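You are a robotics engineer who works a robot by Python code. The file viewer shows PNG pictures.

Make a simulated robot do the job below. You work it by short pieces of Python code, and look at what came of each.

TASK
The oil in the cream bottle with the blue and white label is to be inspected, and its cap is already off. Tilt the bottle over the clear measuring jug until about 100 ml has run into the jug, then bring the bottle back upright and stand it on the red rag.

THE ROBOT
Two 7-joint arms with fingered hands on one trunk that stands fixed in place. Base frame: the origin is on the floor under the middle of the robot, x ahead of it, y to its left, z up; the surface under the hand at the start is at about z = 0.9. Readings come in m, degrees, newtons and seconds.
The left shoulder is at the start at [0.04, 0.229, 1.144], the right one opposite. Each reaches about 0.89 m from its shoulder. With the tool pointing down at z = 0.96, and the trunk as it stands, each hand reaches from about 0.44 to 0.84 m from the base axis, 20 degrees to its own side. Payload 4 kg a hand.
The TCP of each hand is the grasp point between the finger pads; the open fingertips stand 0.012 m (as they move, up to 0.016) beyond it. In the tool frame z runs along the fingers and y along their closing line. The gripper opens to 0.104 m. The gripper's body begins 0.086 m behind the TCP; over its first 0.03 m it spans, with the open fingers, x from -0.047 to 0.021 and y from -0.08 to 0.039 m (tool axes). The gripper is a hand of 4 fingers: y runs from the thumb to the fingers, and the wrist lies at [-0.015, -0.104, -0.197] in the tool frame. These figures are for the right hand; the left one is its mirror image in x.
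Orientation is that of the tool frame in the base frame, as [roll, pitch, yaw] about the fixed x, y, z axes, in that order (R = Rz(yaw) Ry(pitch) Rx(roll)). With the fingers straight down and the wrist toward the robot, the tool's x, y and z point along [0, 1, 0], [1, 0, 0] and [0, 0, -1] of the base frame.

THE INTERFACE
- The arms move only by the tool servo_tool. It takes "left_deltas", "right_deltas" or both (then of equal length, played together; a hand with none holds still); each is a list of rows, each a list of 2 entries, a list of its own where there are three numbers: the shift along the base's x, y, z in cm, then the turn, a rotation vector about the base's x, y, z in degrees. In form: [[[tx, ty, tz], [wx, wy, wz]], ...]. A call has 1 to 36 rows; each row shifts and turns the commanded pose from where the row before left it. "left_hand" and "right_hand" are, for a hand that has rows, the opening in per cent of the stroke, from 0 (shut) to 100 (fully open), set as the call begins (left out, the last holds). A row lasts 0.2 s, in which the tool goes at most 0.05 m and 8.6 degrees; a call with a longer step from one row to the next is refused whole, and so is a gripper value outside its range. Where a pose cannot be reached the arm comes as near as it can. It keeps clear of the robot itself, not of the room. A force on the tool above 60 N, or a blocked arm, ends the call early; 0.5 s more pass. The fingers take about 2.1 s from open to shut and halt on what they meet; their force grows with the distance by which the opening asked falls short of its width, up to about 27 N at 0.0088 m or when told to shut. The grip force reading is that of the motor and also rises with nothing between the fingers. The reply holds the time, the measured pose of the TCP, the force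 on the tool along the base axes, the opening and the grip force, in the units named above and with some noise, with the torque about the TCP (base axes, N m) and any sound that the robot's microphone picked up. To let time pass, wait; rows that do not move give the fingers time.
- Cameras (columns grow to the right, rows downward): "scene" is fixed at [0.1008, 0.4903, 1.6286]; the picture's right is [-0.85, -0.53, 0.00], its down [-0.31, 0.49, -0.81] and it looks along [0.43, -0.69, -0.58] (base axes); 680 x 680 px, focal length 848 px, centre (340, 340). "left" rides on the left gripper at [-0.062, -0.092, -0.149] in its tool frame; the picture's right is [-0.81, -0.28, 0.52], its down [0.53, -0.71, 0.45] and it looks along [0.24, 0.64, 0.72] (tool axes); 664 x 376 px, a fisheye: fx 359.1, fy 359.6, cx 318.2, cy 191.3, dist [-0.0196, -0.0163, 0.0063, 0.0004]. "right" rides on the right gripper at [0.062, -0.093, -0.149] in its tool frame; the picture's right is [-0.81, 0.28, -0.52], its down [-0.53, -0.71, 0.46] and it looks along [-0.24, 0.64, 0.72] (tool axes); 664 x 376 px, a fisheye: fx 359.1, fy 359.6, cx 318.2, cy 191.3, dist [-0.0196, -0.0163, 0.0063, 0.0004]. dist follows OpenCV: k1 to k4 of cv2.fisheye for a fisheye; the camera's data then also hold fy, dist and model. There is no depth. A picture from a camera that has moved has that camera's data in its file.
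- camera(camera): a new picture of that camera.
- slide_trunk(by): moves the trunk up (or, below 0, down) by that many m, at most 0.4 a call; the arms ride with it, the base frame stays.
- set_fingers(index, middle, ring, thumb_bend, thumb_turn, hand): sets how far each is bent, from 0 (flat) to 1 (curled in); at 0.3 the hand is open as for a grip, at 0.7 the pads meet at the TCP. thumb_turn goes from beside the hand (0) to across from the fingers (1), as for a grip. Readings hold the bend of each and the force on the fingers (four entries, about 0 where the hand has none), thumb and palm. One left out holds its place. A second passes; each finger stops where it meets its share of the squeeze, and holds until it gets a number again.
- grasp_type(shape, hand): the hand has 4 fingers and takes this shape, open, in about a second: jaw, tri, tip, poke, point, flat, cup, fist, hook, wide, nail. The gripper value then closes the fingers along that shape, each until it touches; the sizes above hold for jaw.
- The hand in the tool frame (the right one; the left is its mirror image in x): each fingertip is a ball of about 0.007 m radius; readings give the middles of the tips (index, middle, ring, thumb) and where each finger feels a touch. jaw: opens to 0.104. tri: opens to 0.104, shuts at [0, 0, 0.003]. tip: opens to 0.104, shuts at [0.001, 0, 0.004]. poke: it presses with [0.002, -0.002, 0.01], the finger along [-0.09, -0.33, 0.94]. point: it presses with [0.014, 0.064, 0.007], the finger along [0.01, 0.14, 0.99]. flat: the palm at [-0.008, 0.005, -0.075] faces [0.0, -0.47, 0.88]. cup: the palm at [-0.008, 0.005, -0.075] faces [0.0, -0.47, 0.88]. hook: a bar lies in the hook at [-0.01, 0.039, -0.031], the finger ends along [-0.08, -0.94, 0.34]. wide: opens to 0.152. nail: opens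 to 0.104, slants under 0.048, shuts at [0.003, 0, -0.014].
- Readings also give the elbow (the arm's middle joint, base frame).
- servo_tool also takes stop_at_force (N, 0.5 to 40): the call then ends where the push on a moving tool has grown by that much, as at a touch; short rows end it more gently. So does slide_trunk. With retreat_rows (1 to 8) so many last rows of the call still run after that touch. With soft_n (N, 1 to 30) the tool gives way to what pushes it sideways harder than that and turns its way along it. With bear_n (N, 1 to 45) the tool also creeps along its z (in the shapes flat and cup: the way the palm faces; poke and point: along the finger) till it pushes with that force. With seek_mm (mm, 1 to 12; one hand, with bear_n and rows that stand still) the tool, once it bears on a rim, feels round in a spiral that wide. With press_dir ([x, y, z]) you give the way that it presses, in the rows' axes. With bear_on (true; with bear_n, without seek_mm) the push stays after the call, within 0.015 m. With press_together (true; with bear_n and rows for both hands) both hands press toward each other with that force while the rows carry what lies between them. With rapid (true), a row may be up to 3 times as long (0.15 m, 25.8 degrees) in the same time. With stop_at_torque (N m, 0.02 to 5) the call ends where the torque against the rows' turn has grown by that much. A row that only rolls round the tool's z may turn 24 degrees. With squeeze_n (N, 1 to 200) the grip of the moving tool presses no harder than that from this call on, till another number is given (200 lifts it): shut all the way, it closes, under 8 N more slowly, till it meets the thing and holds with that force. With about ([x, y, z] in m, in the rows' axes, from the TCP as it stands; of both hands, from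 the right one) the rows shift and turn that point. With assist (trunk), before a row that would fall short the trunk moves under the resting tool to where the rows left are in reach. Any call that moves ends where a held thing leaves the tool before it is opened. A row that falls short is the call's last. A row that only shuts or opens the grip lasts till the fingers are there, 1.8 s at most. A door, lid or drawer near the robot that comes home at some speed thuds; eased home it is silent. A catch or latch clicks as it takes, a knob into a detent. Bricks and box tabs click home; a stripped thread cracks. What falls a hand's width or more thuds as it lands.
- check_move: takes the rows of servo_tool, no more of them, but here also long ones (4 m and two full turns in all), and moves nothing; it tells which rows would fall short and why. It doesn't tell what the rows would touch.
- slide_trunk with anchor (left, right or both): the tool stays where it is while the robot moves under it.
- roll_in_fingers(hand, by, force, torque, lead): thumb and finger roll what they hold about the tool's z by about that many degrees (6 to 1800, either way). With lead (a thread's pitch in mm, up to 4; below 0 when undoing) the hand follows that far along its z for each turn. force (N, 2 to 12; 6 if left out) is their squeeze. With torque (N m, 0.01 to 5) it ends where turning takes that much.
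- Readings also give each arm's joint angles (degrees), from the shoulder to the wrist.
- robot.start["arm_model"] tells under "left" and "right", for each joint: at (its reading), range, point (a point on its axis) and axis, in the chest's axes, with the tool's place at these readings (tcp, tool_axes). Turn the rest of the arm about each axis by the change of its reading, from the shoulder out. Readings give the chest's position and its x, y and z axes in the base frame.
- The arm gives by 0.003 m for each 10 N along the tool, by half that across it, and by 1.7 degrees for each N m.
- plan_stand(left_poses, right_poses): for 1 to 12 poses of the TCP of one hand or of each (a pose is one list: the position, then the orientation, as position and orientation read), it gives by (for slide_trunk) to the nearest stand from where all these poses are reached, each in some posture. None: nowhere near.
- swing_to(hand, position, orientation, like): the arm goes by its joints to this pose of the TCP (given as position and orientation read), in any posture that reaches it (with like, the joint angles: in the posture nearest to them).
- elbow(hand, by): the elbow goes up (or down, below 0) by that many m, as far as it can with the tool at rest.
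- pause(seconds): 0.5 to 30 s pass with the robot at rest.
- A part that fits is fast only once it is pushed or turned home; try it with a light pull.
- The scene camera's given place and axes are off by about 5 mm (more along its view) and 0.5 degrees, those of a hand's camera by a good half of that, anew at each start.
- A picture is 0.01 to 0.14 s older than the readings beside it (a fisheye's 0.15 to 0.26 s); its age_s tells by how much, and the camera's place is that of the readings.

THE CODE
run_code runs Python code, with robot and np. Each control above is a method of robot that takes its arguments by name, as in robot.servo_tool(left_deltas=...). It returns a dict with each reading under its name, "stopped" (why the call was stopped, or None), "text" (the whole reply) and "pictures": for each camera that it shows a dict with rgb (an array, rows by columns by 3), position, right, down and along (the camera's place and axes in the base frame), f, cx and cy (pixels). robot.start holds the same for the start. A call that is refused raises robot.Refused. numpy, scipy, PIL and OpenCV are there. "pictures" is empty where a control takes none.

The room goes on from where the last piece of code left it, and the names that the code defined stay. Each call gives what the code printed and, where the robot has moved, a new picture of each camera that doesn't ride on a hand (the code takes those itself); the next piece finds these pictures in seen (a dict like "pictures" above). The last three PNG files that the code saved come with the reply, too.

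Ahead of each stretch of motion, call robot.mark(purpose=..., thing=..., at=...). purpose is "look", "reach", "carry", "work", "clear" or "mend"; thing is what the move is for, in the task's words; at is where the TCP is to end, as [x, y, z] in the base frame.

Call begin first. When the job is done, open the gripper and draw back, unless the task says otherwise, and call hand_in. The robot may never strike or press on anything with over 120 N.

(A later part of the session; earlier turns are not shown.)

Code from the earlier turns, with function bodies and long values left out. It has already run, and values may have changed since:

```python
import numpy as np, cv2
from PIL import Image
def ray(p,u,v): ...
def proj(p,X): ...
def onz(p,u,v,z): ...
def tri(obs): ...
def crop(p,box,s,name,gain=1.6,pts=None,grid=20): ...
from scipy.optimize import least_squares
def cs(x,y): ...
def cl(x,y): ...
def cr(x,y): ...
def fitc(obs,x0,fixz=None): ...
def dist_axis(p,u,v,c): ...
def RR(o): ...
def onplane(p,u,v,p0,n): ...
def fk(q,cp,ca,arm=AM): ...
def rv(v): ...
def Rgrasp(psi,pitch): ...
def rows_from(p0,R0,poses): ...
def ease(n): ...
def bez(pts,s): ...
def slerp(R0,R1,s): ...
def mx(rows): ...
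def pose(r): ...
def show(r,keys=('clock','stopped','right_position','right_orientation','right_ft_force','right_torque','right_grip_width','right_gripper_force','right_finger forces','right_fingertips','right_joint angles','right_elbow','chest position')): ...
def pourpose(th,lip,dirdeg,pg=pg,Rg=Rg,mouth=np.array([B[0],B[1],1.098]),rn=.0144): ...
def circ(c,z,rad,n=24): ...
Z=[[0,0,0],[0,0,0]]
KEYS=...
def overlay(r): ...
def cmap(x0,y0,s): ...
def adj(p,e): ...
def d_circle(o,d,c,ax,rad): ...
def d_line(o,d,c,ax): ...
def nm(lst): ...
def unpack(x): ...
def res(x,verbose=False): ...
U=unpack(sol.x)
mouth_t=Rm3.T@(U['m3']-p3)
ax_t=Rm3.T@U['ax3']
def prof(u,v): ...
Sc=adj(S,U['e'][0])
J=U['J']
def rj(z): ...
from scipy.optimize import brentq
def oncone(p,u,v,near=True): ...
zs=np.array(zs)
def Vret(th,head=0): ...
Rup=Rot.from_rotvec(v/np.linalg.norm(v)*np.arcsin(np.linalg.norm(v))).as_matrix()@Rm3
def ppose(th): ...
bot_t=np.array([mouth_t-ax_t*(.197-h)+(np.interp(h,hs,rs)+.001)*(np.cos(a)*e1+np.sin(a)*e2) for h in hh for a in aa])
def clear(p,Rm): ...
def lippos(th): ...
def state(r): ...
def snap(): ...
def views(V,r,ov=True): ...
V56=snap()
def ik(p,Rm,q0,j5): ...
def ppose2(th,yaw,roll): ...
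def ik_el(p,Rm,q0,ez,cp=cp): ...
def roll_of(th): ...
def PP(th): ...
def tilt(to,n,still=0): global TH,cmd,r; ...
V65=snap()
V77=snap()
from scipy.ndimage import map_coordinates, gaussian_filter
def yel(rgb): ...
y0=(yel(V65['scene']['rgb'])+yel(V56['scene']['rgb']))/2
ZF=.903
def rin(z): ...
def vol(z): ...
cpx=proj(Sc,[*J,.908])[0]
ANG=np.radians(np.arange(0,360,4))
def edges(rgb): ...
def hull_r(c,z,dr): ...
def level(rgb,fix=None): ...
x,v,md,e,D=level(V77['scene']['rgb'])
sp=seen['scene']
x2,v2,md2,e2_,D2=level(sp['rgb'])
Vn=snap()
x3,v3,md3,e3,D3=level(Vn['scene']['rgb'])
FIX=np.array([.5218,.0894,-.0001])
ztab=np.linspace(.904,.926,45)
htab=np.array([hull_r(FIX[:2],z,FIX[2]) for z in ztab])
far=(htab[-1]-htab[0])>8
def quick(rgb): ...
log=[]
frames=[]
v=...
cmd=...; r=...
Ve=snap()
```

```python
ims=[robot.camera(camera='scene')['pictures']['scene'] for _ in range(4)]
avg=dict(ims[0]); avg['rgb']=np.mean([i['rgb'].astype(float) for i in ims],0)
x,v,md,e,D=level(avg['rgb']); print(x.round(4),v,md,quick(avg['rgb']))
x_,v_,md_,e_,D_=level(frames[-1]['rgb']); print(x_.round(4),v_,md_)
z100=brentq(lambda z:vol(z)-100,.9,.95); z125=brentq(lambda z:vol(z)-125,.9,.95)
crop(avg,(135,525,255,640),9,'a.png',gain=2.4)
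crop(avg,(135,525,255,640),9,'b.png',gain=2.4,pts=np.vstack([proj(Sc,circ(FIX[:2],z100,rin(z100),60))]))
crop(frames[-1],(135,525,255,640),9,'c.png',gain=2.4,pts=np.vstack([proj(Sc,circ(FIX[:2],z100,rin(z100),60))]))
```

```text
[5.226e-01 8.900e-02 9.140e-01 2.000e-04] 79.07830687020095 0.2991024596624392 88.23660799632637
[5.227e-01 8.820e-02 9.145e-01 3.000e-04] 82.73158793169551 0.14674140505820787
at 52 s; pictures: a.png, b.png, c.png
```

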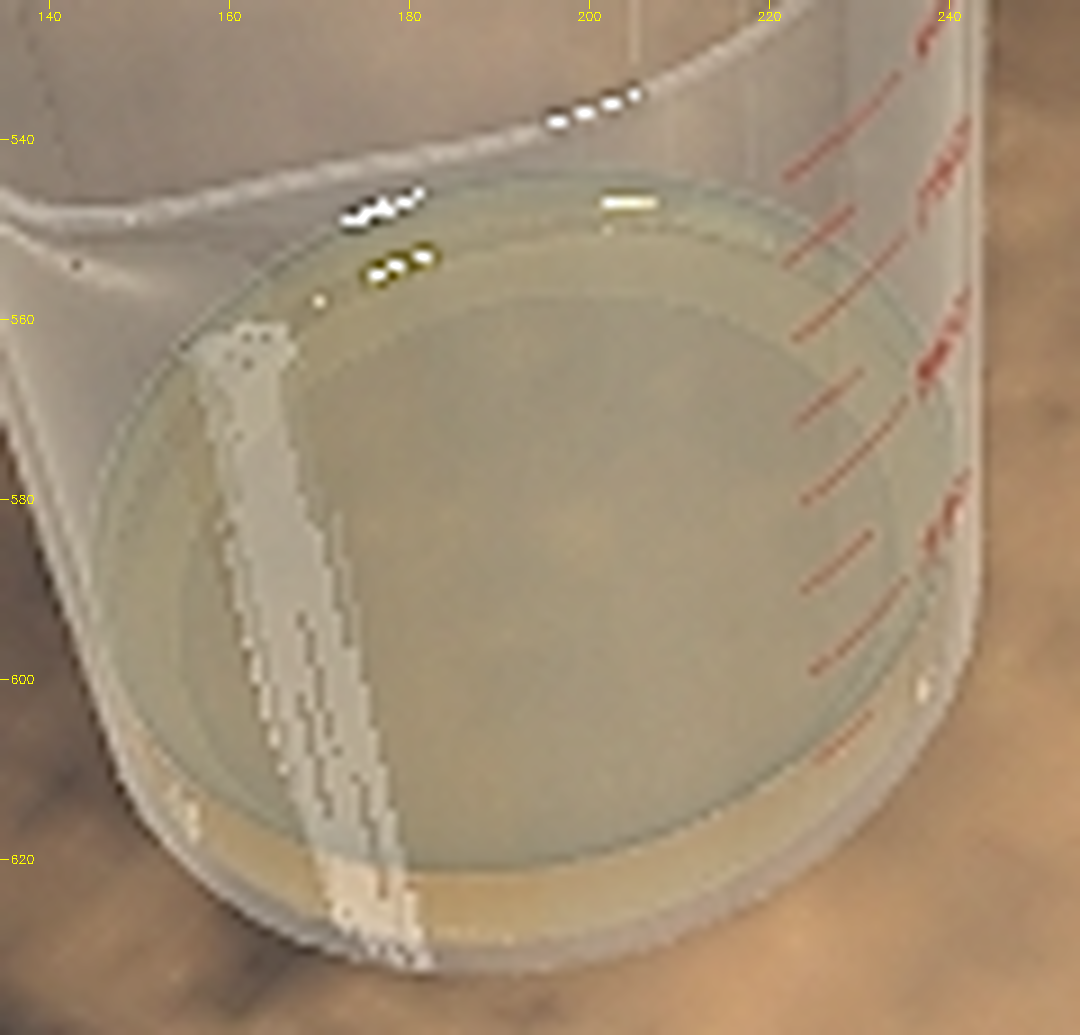

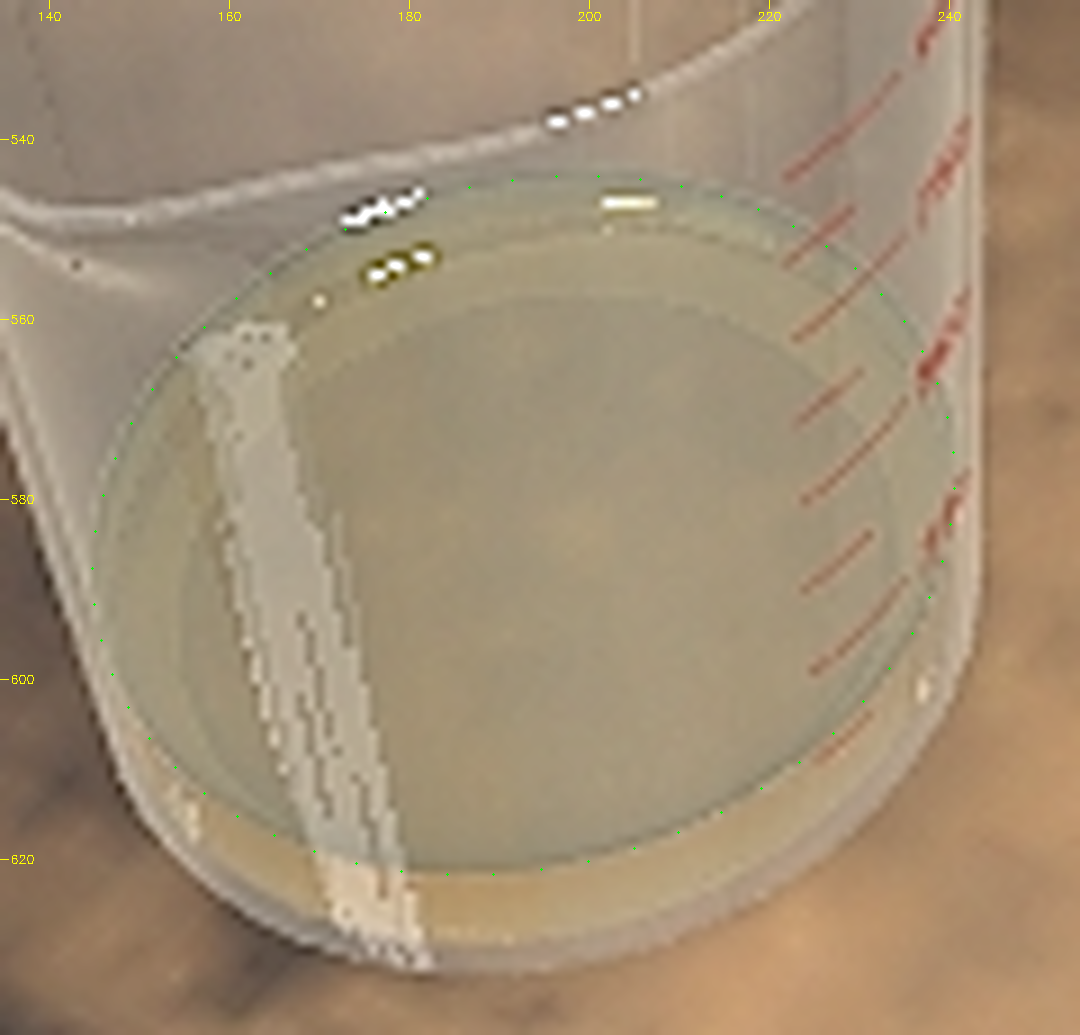

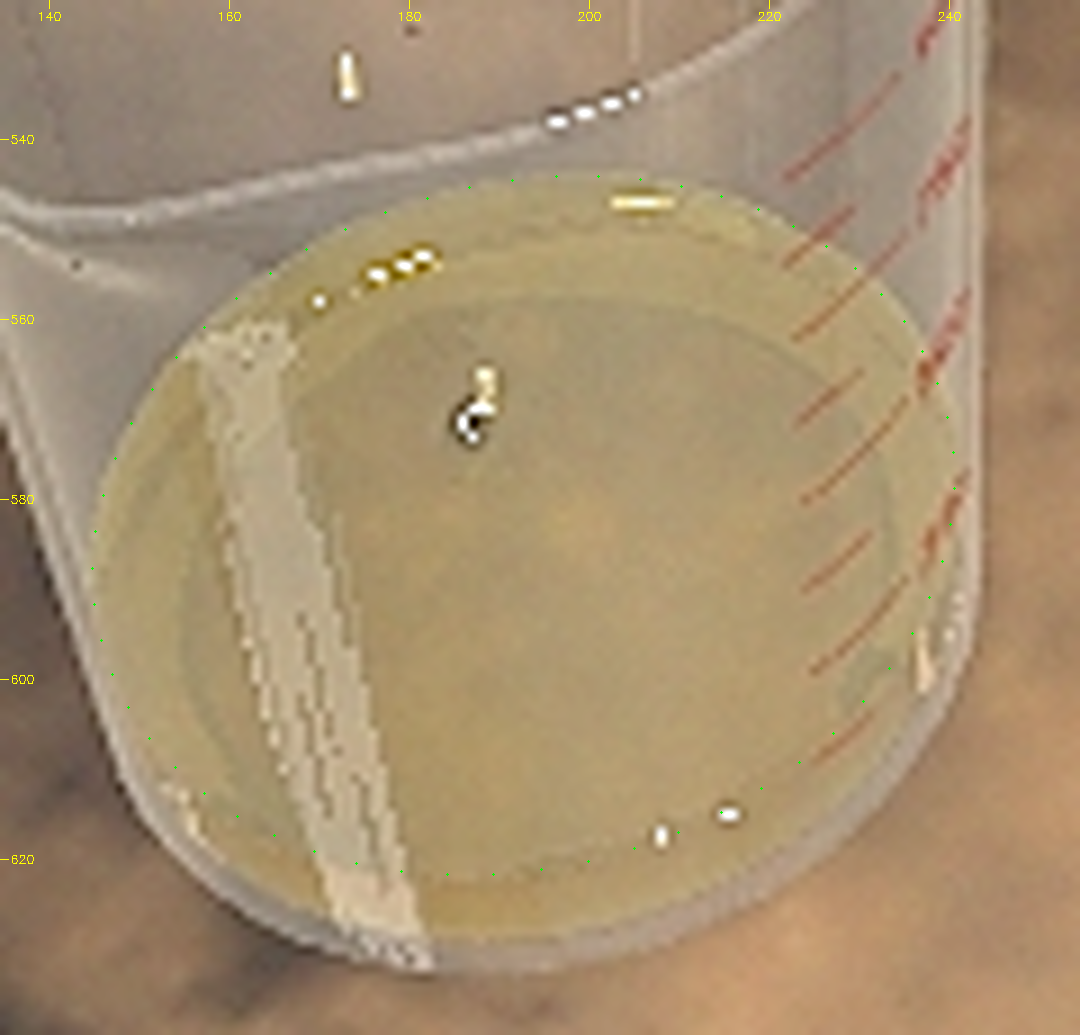

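```python
rc=np.array([onz(Sc,u,v,.903) for u,v in [(269.5,511),(328.5,437),(426.5,479),(376,559)]]); print(rc.round(3),rc.mean(0))
RAG=rc.mean(0)[:2]
base_t=mouth_t-ax_t*U['H']
pdown=np.array([*RAG,.903])-Rup@base_t; print('pdown',pdown)
pab=pdown+[0,0,.010]
from scipy.interpolate import CubicSpline
ps,Rs=cmd
wp=np.array([ps,[.640,.045,1.084],[.643,.0,1.078],[.605,-.058,1.056],[.53,-.086,1.036],[pab[0]+.012,pab[1],1.016],pab])
ch=np.r_[0,np.cumsum(np.linalg.norm(np.diff(wp,axis=0),axis=1)*[2.6,1.6,1,1,1,1.3])]; ch/=ch[-1]
spl=CubicSpline(ch,wp)
def sm(x): x=min(1,max(0,x)); return x*(2-x)
path5=[(spl(s),slerp(Rs,Rup,sm(s/.5))) for s in ease(26)]
qq=np.array(r['right_joint angles'])
for p,Rm in path5:
    qq,pp,c=ik_el(p,Rm,qq,1.05)
    print(round(np.degrees(np.arccos(min(1,(Rm@ax_t)[2]))),1),p.round(3),'low',round((bot_t@Rm.T+p)[:,2].min(),3),'xmax',round((bot_t@Rm.T+p)[:,0].max(),3),clear(p,Rm),qq[3:].round(0),pp[3].round(2))
rows5=rows_from(ps,Rs,path5); print(mx(rows5))
print(robot.check_move(right_deltas=rows_from(ps,Rs,path5+[(pdown,Rup),(pdown-.1*Rup[:,2],Rup),(pdown-.12*Rup[:,2]+[0,-.01,.08],Rup)]))['text'])
```

```text
[[ 0.52  -0.04   0.903]
 [ 0.53  -0.179  0.903]
 [ 0.393 -0.18   0.903]
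 [ 0.384 -0.045  0.903]] [ 0.45685213 -0.11106513  0.903     ]
pdown [ 0.4601428  -0.08755808  0.99249032]
56.2 [0.623 0.057 1.071] low 1.0 xmax 0.705 {'bottle': 0.021, 'thumb': 0.016, 'flange': 0.032, 'wrist': 0.078, 'cam': 0.068} [ 108. -166.   33. -100.] [ 0.33 -0.39  1.05]
53.7 [0.624 0.057 1.072] low 0.999 xmax 0.705 {'bottle': 0.024, 'thumb': 0.016, 'flange': 0.034, 'wrist': 0.079, 'cam': 0.072} [ 107. -163.   33. -100.] [ 0.33 -0.39  1.05]
49.8 [0.625 0.057 1.075] low 0.997 xmax 0.705 {'bottle': 0.028, 'thumb': 0.017, 'flange': 0.038, 'wrist': 0.081, 'cam': 0.078} [ 106. -159.   34. -100.] [ 0.33 -0.39  1.05]
44.7 [0.628 0.057 1.077] low 0.995 xmax 0.705 {'bottle': 0.033, 'thumb': 0.02, 'flange': 0.043, 'wrist': 0.084, 'cam': 0.086} [ 105. -154.   34. -100.] [ 0.34 -0.38  1.05]
38.6 [0.631 0.055 1.08 ] low 0.994 xmax 0.704 {'bottle': 0.039, 'thumb': 0.025, 'flange': 0.048, 'wrist': 0.088, 'cam': 0.093} [ 103. -148.   35. -101.] [ 0.34 -0.38  1.05]
31.9 [0.635 0.051 1.082] low 0.993 xmax 0.703 {'bottle': 0.045, 'thumb': 0.031, 'flange': 0.054, 'wrist': 0.094, 'cam': 0.102} [ 101. -141.   35. -101.] [ 0.34 -0.38  1.05]
25.1 [0.639 0.046 1.084] low 0.992 xmax 0.701 {'bottle': 0.051, 'thumb': 0.039, 'flange': 0.061, 'wrist': 0.101, 'cam': 0.111} [  99. -134.   36. -102.] [ 0.34 -0.38  1.05]
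18.4 [0.643 0.038 1.085] low 0.992 xmax 0.698 {'bottle': 0.057, 'thumb': 0.047, 'flange': 0.07, 'wrist': 0.111, 'cam': 0.121} [  97. -126.   36. -103.] [ 0.34 -0.38  1.05]
12.3 [0.646 0.027 1.084] low 0.991 xmax 0.693 {'bottle': 0.063, 'thumb': 0.055, 'flange': 0.079, 'wrist': 0.122, 'cam': 0.131} [  96. -120.   37. -104.] [ 0.33 -0.39  1.05]
7.2 [0.646 0.013 1.081] low 0.989 xmax 0.687 {'bottle': 0.063, 'thumb': 0.057, 'flange': 0.09, 'wrist': 0.135, 'cam': 0.141} [  95. -114.   37. -104.] [ 0.33 -0.4   1.05]
3.3 [ 0.642 -0.004  1.077] low 0.986 xmax 0.678 {'bottle': 0.058, 'thumb': 0.053, 'flange': 0.102, 'wrist': 0.15, 'cam': 0.15} [  95. -109.   36. -105.] [ 0.32 -0.41  1.05]
0.8 [ 0.633 -0.023  1.07 ] low 0.981 xmax 0.666 {'bottle': 0.054, 'thumb': 0.049, 'flange': 0.115, 'wrist': 0.166, 'cam': 0.159} [  97. -105.   35. -106.] [ 0.31 -0.43  1.05]
0.0 [ 0.62  -0.042  1.063] low 0.974 xmax 0.652 {'bottle': 0.052, 'thumb': 0.045, 'flange': 0.128, 'wrist': 0.183, 'cam': 0.168} [ 100. -102.   34. -106.] [ 0.29 -0.45  1.05]
0.0 [ 0.604 -0.058  1.056] low 0.966 xmax 0.636 {'bottle': 0.053, 'thumb': 0.043, 'flange': 0.142, 'wrist': 0.198, 'cam': 0.176} [ 104. -102.   32. -106.] [ 0.27 -0.47  1.05]
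0.0 [ 0.586 -0.071  1.05 ] low 0.96 xmax 0.618 {'bottle': 0.054, 'thumb': 0.047, 'flange': 0.152, 'wrist': 0.212, 'cam': 0.184} [ 108. -102.   31. -105.] [ 0.26 -0.48  1.05]
0.0 [ 0.567 -0.079  1.045] low 0.955 xmax 0.599 {'bottle': 0.056, 'thumb': 0.055, 'flange': 0.16, 'wrist': 0.224, 'cam': 0.192} [ 112. -103.   30. -103.] [ 0.24 -0.49  1.05]
0.0 [ 0.547 -0.084  1.04 ] low 0.95 xmax 0.579 {'bottle': 0.06, 'thumb': 0.06, 'flange': 0.168, 'wrist': 0.234, 'cam': 0.199} [ 116. -106.   29. -100.] [ 0.23 -0.5   1.05]
0.0 [ 0.527 -0.086  1.035] low 0.946 xmax 0.559 {'bottle': 0.062, 'thumb': 0.069, 'flange': 0.175, 'wrist': 0.243, 'cam': 0.207} [ 120. -109.   29.  -97.] [ 0.21 -0.51  1.05]
0.0 [ 0.508 -0.087  1.031] low 0.941 xmax 0.54 {'bottle': 0.066, 'thumb': 0.079, 'flange': 0.182, 'wrist': 0.252, 'cam': 0.214} [ 124. -112.   28.  -94.] [ 0.2  -0.52  1.05]
0.0 [ 0.492 -0.088  1.026] low 0.936 xmax 0.524 {'bottle': 0.072, 'thumb': 0.089, 'flange': 0.188, 'wrist': 0.259, 'cam': 0.22} [ 127. -115.   27.  -91.] [ 0.19 -0.53  1.05]
0.0 [ 0.48  -0.088  1.02 ] low 0.931 xmax 0.511 {'bottle': 0.076, 'thumb': 0.098, 'flange': 0.193, 'wrist': 0.265, 'cam': 0.224} [ 129. -118.   27.  -88.] [ 0.18 -0.53  1.05]
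0.0 [ 0.471 -0.088  1.015] low 0.926 xmax 0.503 {'bottle': 0.081, 'thumb': 0.104, 'flange': 0.197, 'wrist': 0.269, 'cam': 0.227} [ 131. -121.   26.  -86.] [ 0.17 -0.53  1.05]
0.0 [ 0.465 -0.087  1.01 ] low 0.921 xmax 0.497 {'bottle': 0.084, 'thumb': 0.109, 'flange': 0.2, 'wrist': 0.271, 'cam': 0.229} [ 132. -123.   25.  -84.] [ 0.17 -0.54  1.05]
0.0 [ 0.462 -0.087  1.006] low 0.917 xmax 0.494 {'bottle': 0.086, 'thumb': 0.111, 'flange': 0.202, 'wrist': 0.273, 'cam': 0.23} [ 132. -124.   25.  -83.] [ 0.17 -0.54  1.05]
0.0 [ 0.461 -0.088  1.003] low 0.914 xmax 0.492 {'bottle': 0.087, 'thumb': 0.112, 'flange': 0.203, 'wrist': 0.274, 'cam': 0.23} [ 132. -125.   24.  -83.] [ 0.17 -0.54  1.05]
0.0 [ 0.46  -0.088  1.002] low 0.913 xmax 0.492 {'bottle': 0.087, 'thumb': 0.113, 'flange': 0.203, 'wrist': 0.274, 'cam': 0.23} [ 132. -125.   24.  -83.] [ 0.17 -0.54  1.05]
(np.float64(2.389902822767082), np.float64(6.871786548710454))
every row is in reach
right fingertips at the last pose, as now bent (base frame): [[0.485, -0.204, 1.121], [0.488, -0.21, 1.105], [0.493, -0.22, 1.091], [0.427, -0.207, 1.116]]
at 52 s; pictures: scene
```

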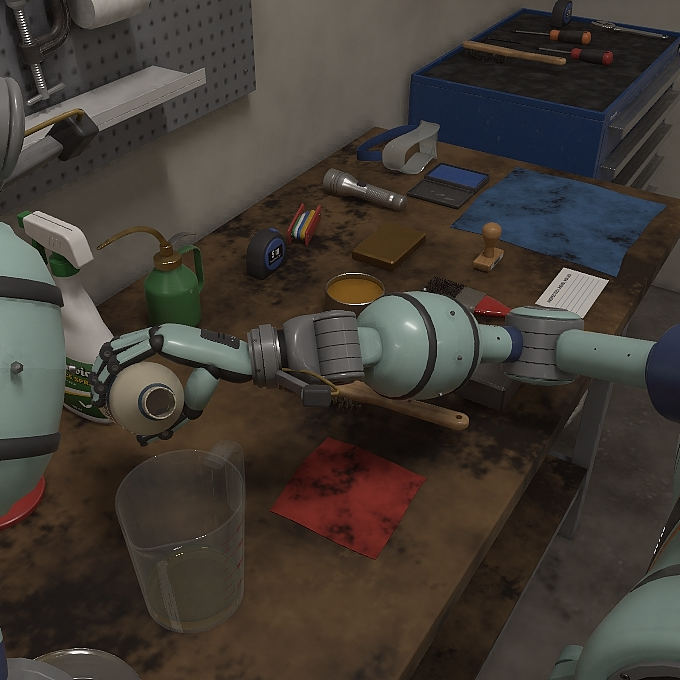

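```python
robot.mark(purpose='carry',thing='cream oil bottle onto the red rag',at=[float(x) for x in pdown])
r=robot.servo_tool(right_deltas=rows5); cmd=path5[-1]
show(r,KEYS); print(state(r))
V6=snap(); o=overlay(r)
crop(V6['right'],(0,0,664,376),2,'a.png',pts=proj(adj(V6['right'],U['e'][2]),o),grid=40)
crop(V6['scene'],(240,280,520,580),4,'c.png',pts=proj(adj(V6['scene'],U['e'][0]),o),grid=40)
```

```text
clock 57.5
stopped None
right_position [0.4591, -0.0875, 1.003]
right_orientation [179.3, -68.6, 90.2]
right_ft_force [-0.4, 0.4, -3.8]
right_mean force None
right_torque [0.12, -0.03, -0.05]
right_grip_width 0.0452
right_gripper_force 26.6
right_finger forces [26.8, 7.0, 4.0, 0.0, 36.4, 0.0]
right_touch [[0.0075, 0.0345, -0.0243], [-0.0125, 0.0265, 0.0002], [-0.0286, 0.0288, -0.002], [-0.001, -0.0337, -0.0148]]
right_joint angles [33.5, 63.5, -42.1, 134.6, -127.2, 29.0, -86.2]
right_elbow [0.1551, -0.5263, 1.0133]
sound None
(0.47, array([ 0.4425, -0.1037,  1.1106]))
at 57 s; pictures: scene, a.png, c.png
```

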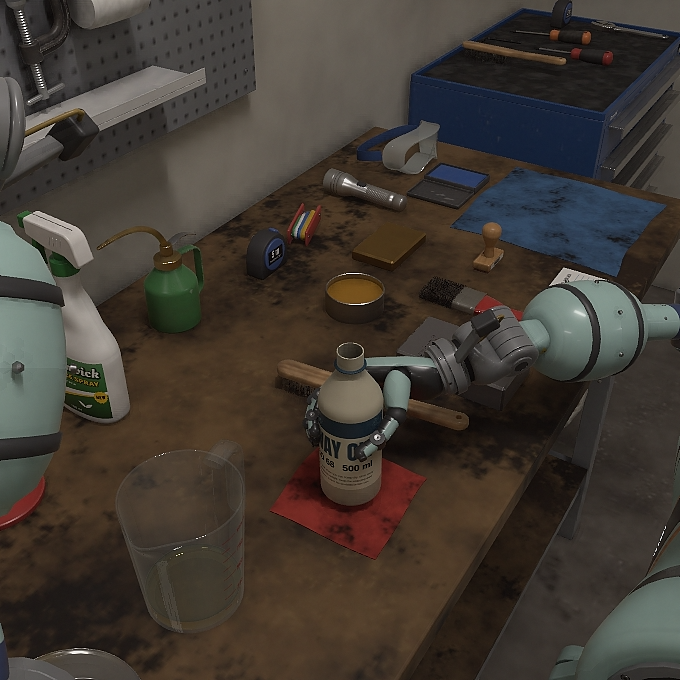

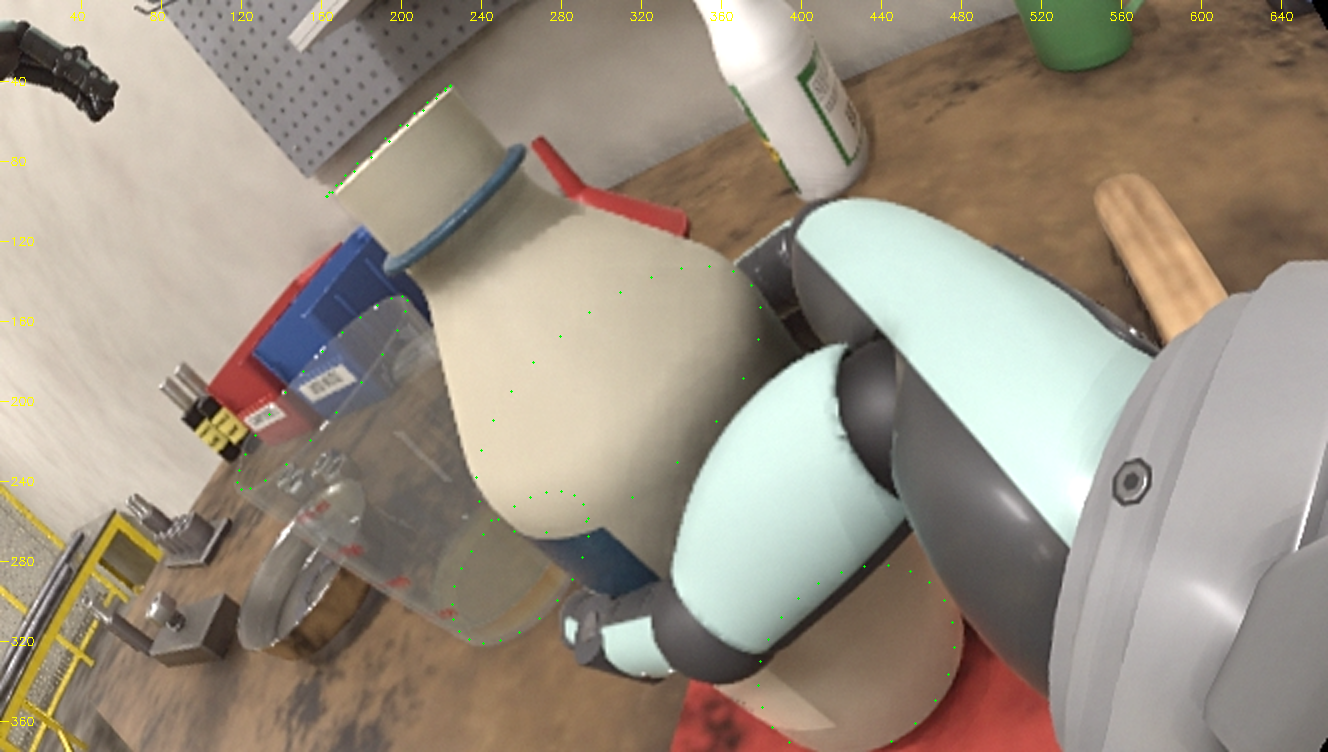

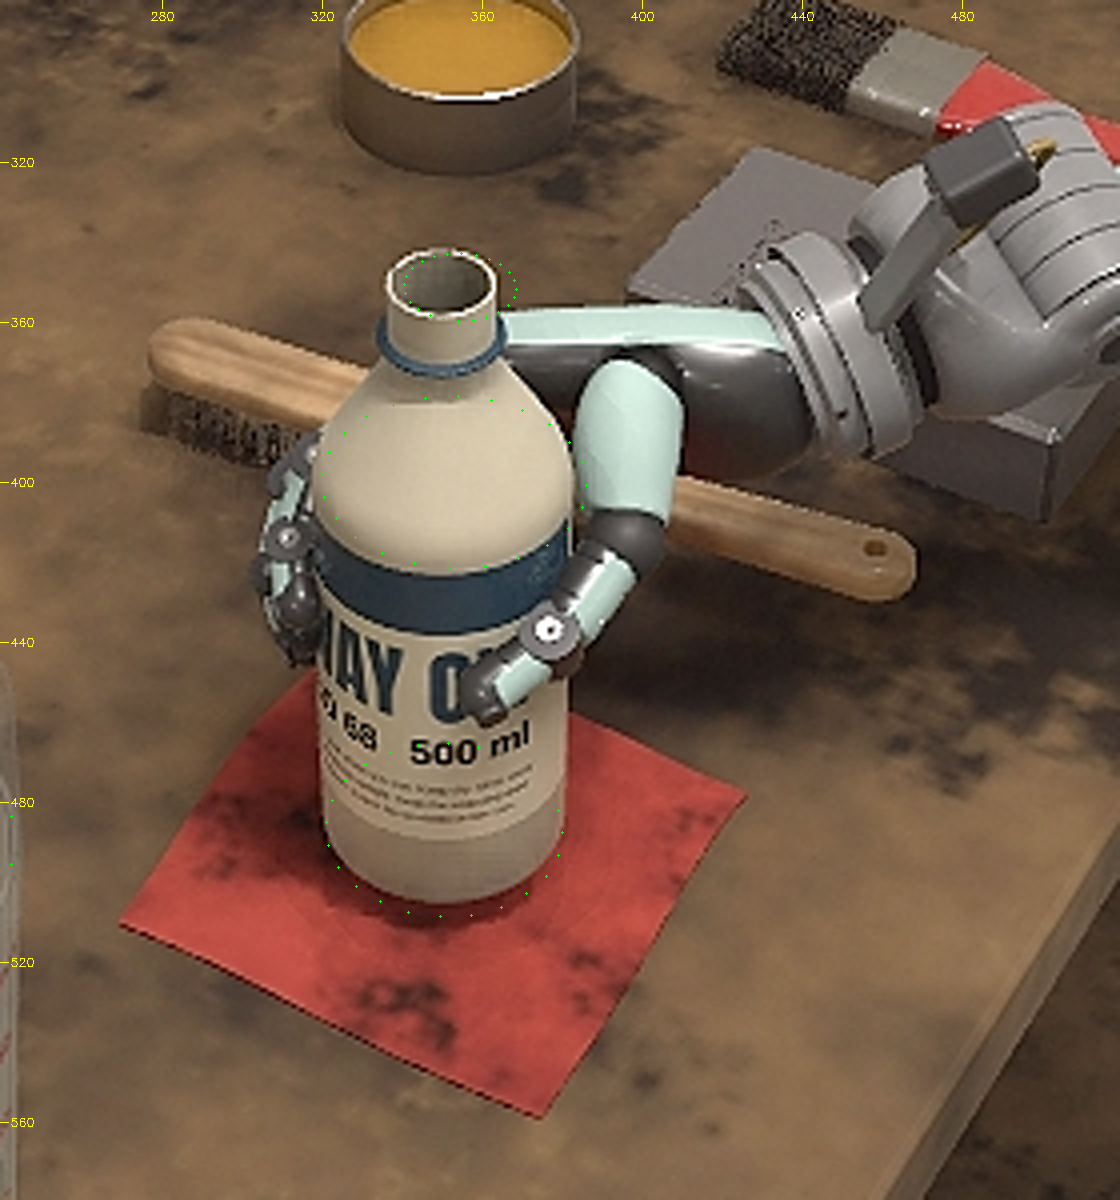

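```python
r=robot.servo_tool(right_deltas=[[[0,0,-.25],[0,0,0]]]*2+[[[0,0,-.15],[0,0,0]]]*10,stop_at_force=3)
show(r,KEYS); print(state(r))
V7=snap()
crop(V7['scene'],(240,280,520,580),4,'c.png',grid=40)
```

```text
clock 59.7
stopped stopped in row 9 (right hand): the force on the tool changed by as much as was asked; the commanded pose now lies on the row's line, as far along as the tool got
right_position [0.4562, -0.0886, 0.9933]
right_orientation [179.3, -68.6, 90.2]
right_ft_force [0.5, 0.4, -1.0]
right_mean force None
right_torque [0.12, -0.01, 0.03]
right_grip_width 0.0454
right_gripper_force 26.9
right_finger forces [27.0, 7.3, 4.1, 0.0, 36.3, 0.0]
right_touch [[0.0082, 0.0342, -0.0236], [-0.0113, 0.026, 0.0], [-0.0285, 0.029, -0.0022], [-0.0002, -0.0339, -0.0146]]
right_joint angles [31.7, 63.4, -42.2, 134.3, -128.5, 27.8, -86.5]
right_elbow [0.1507, -0.5283, 1.0091]
sound None
(0.47, array([ 0.4396, -0.1048,  1.1009]))
at 60 s; pictures: scene, c.png
```

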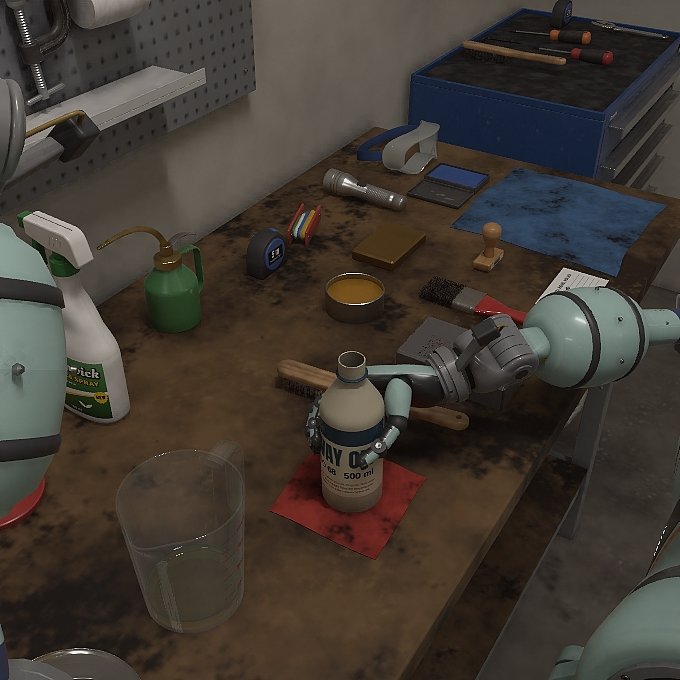

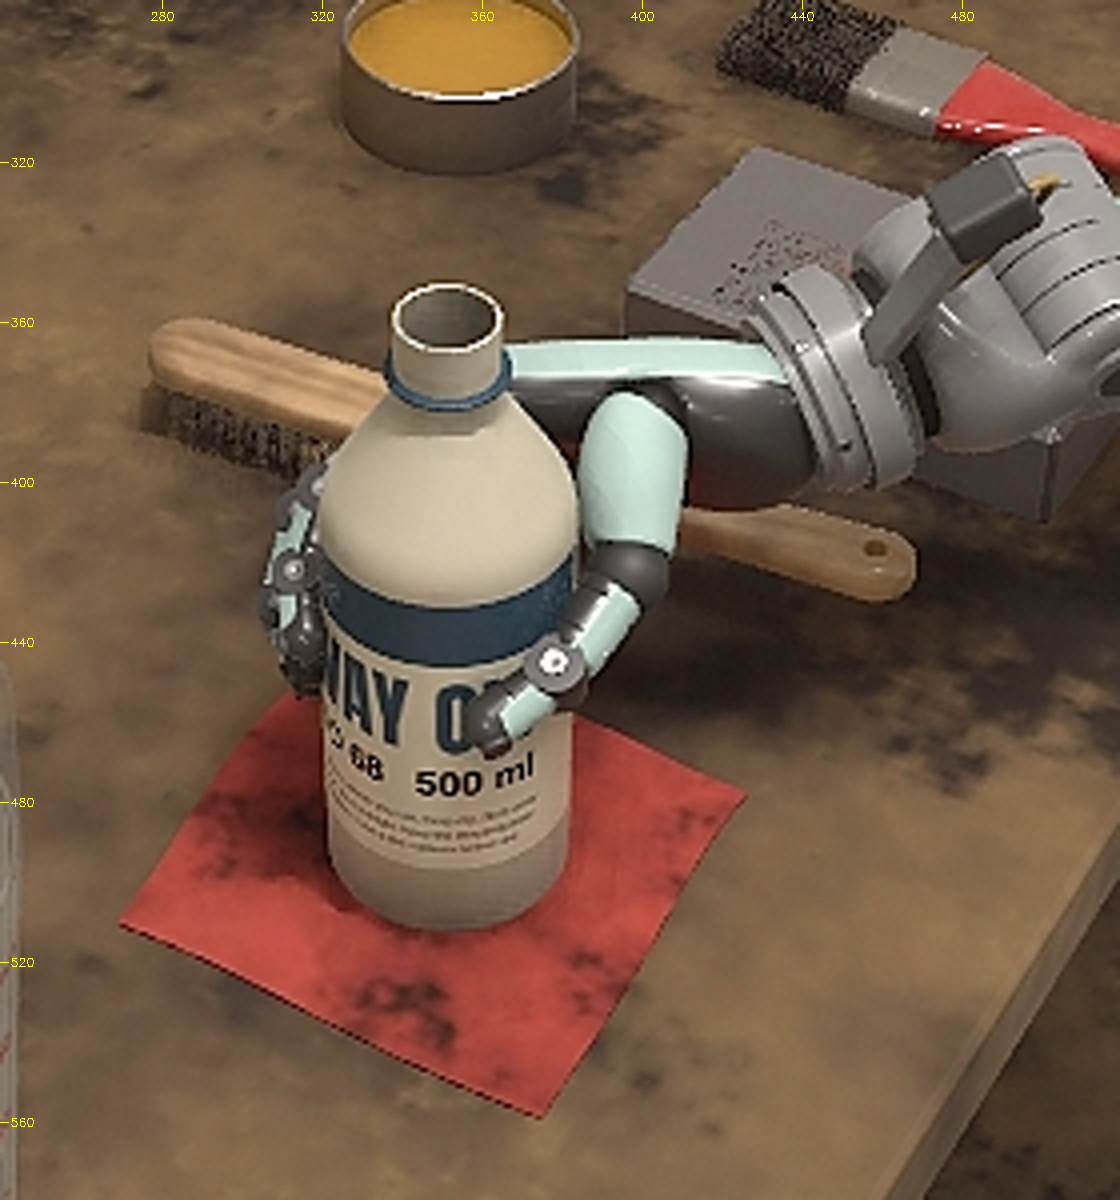

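```python
pm,Rm=pose(r)
pend=pm-.125*Rm[:,2]+[0.005,0,.06]
robot.mark(purpose='clear',thing='cream oil bottle',at=[float(x) for x in pend])
r=robot.servo_tool(right_deltas=[Z],right_hand=100)
show(r,KEYS)
if r['right_grip_width']>.098 and max(r['right_finger forces'])<.6:
    path6=[(bez([pm,pm-.07*Rm[:,2],pm-.115*Rm[:,2]+[.003,0,.01],pend],s),Rm) for s in ease(11)]
    r=robot.servo_tool(right_deltas=rows_from(pm,Rm,path6)); show(r,KEYS)
V8=snap()
crop(V8['right'],(0,0,664,376),2,'a.png',grid=0)
crop(V8['left'],(400,100,664,376),4,'b.png',grid=0)
crop(V8['scene'],(80,300,480,660),3,'c.png',grid=0)
```

```text
clock 64.8
stopped None
right_position [0.4577, -0.087, 0.9924]
right_orientation [179.2, -68.4, 90.3]
right_ft_force [-0.7, -0.8, 0.1]
right_mean force [0.08, -0.06, -0.18]
right_torque [0.01, 0.0, 0.0]
right_grip_width 0.0988
right_gripper_force 0.2
right_finger forces [0.0, 0.0, 0.0, 0.0, 0.1, 0.0]
right_touch None
right_joint angles [31.8, 63.2, -42.2, 134.3, -128.7, 28.2, -86.5]
right_elbow [0.1493, -0.5273, 1.0088]
sound None
clock 68.0
stopped None
right_position [0.4637, -0.2032, 1.0971]
right_orientation [179.5, -68.4, 90.0]
right_ft_force [-0.2, -0.5, 0.8]
right_mean force None
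right_torque [-0.01, -0.02, -0.02]
right_grip_width 0.0988
right_gripper_force 0.1
right_finger forces [0.0, 0.0, 0.0, 0.0, 0.0, 0.0]
right_touch None
right_joint angles [41.2, 87.2, -36.9, 128.4, -64.1, 23.4, -130.2]
right_elbow [0.0819, -0.5721, 1.1367]
sound None
at 68 s; pictures: scene, a.png, b.png, c.png
```

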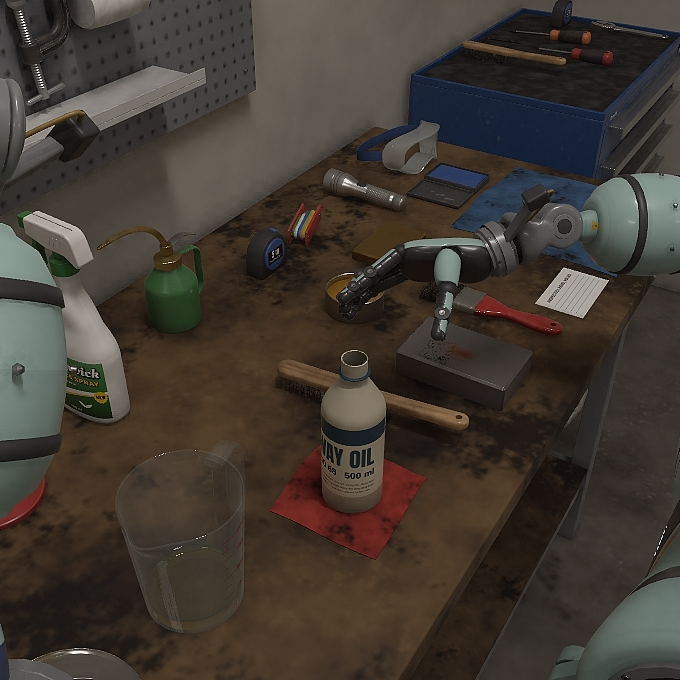

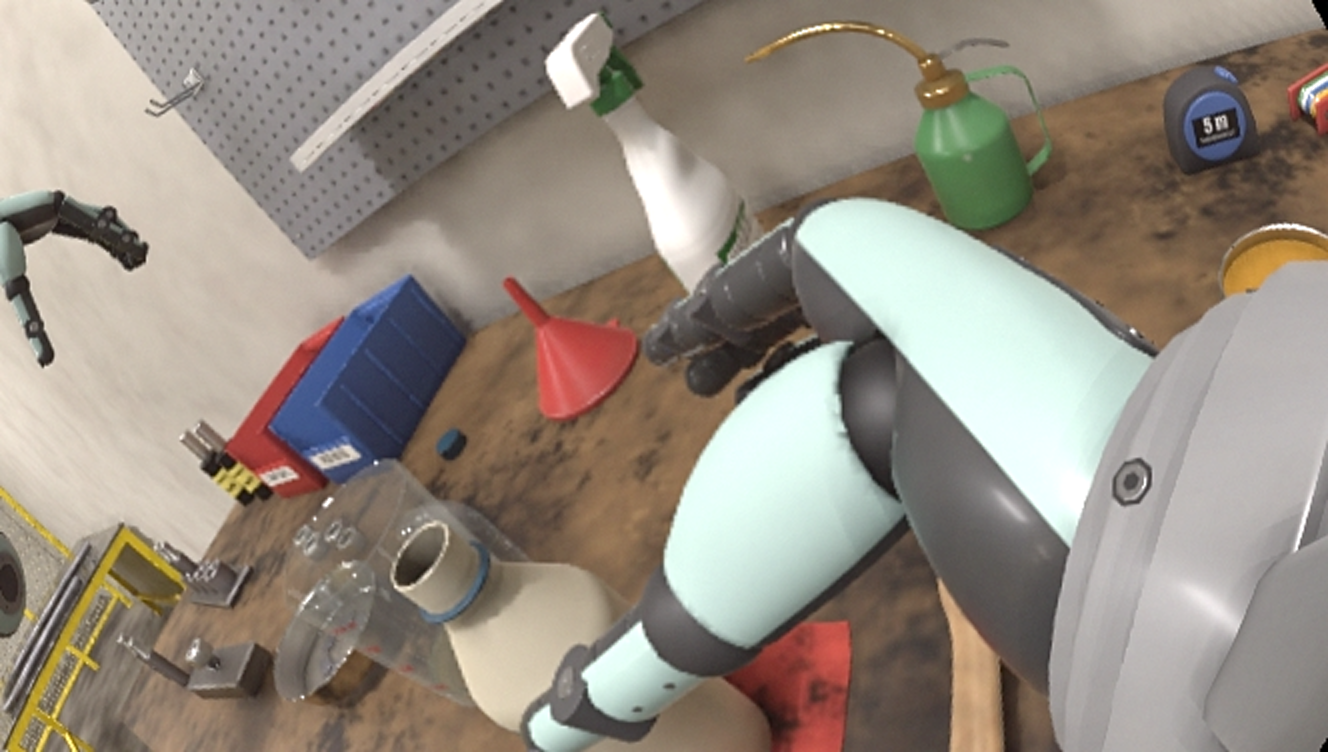

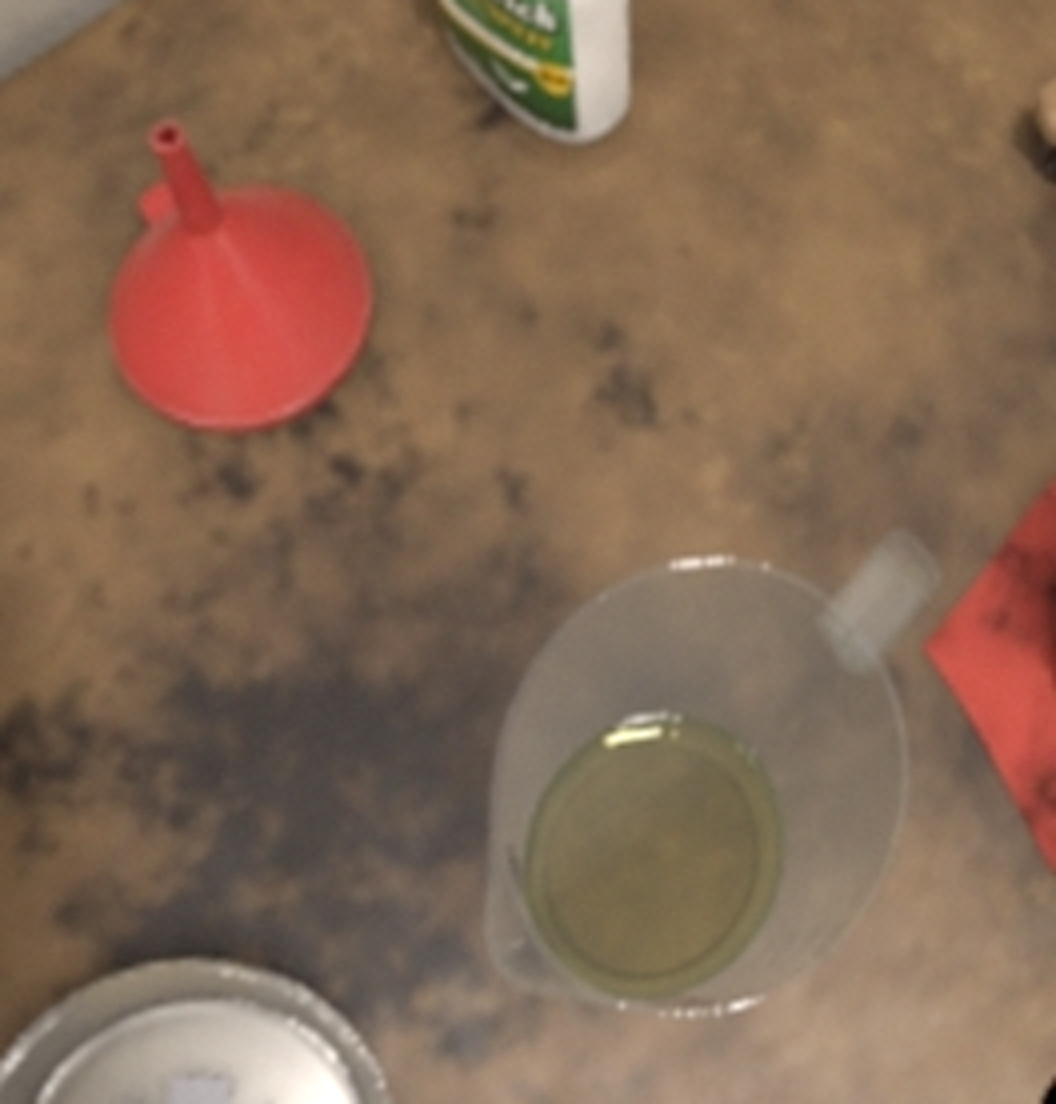

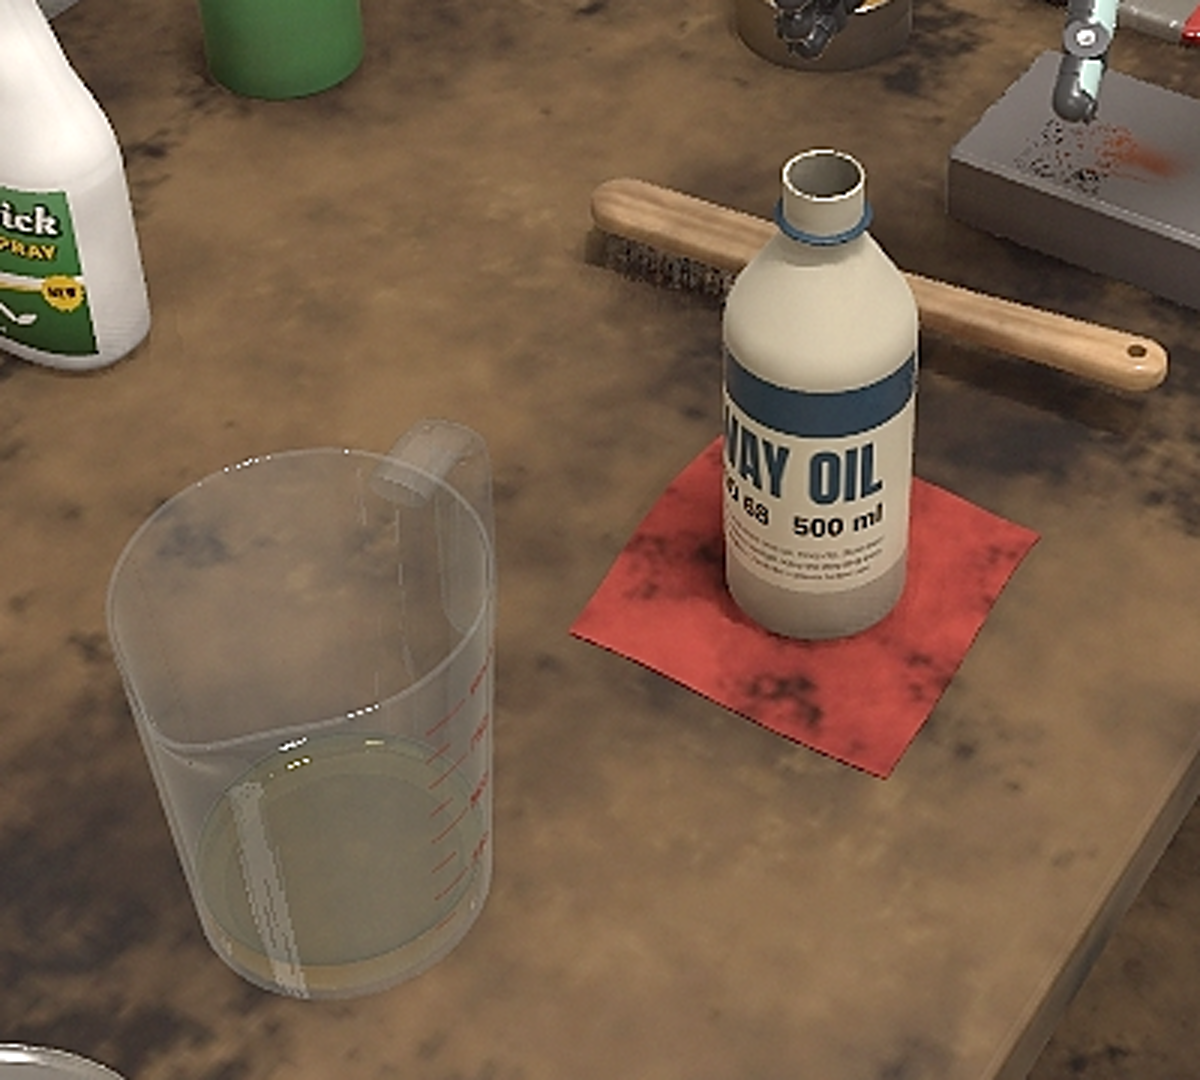

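Request:
hand_in()

```text
Handed in.
```

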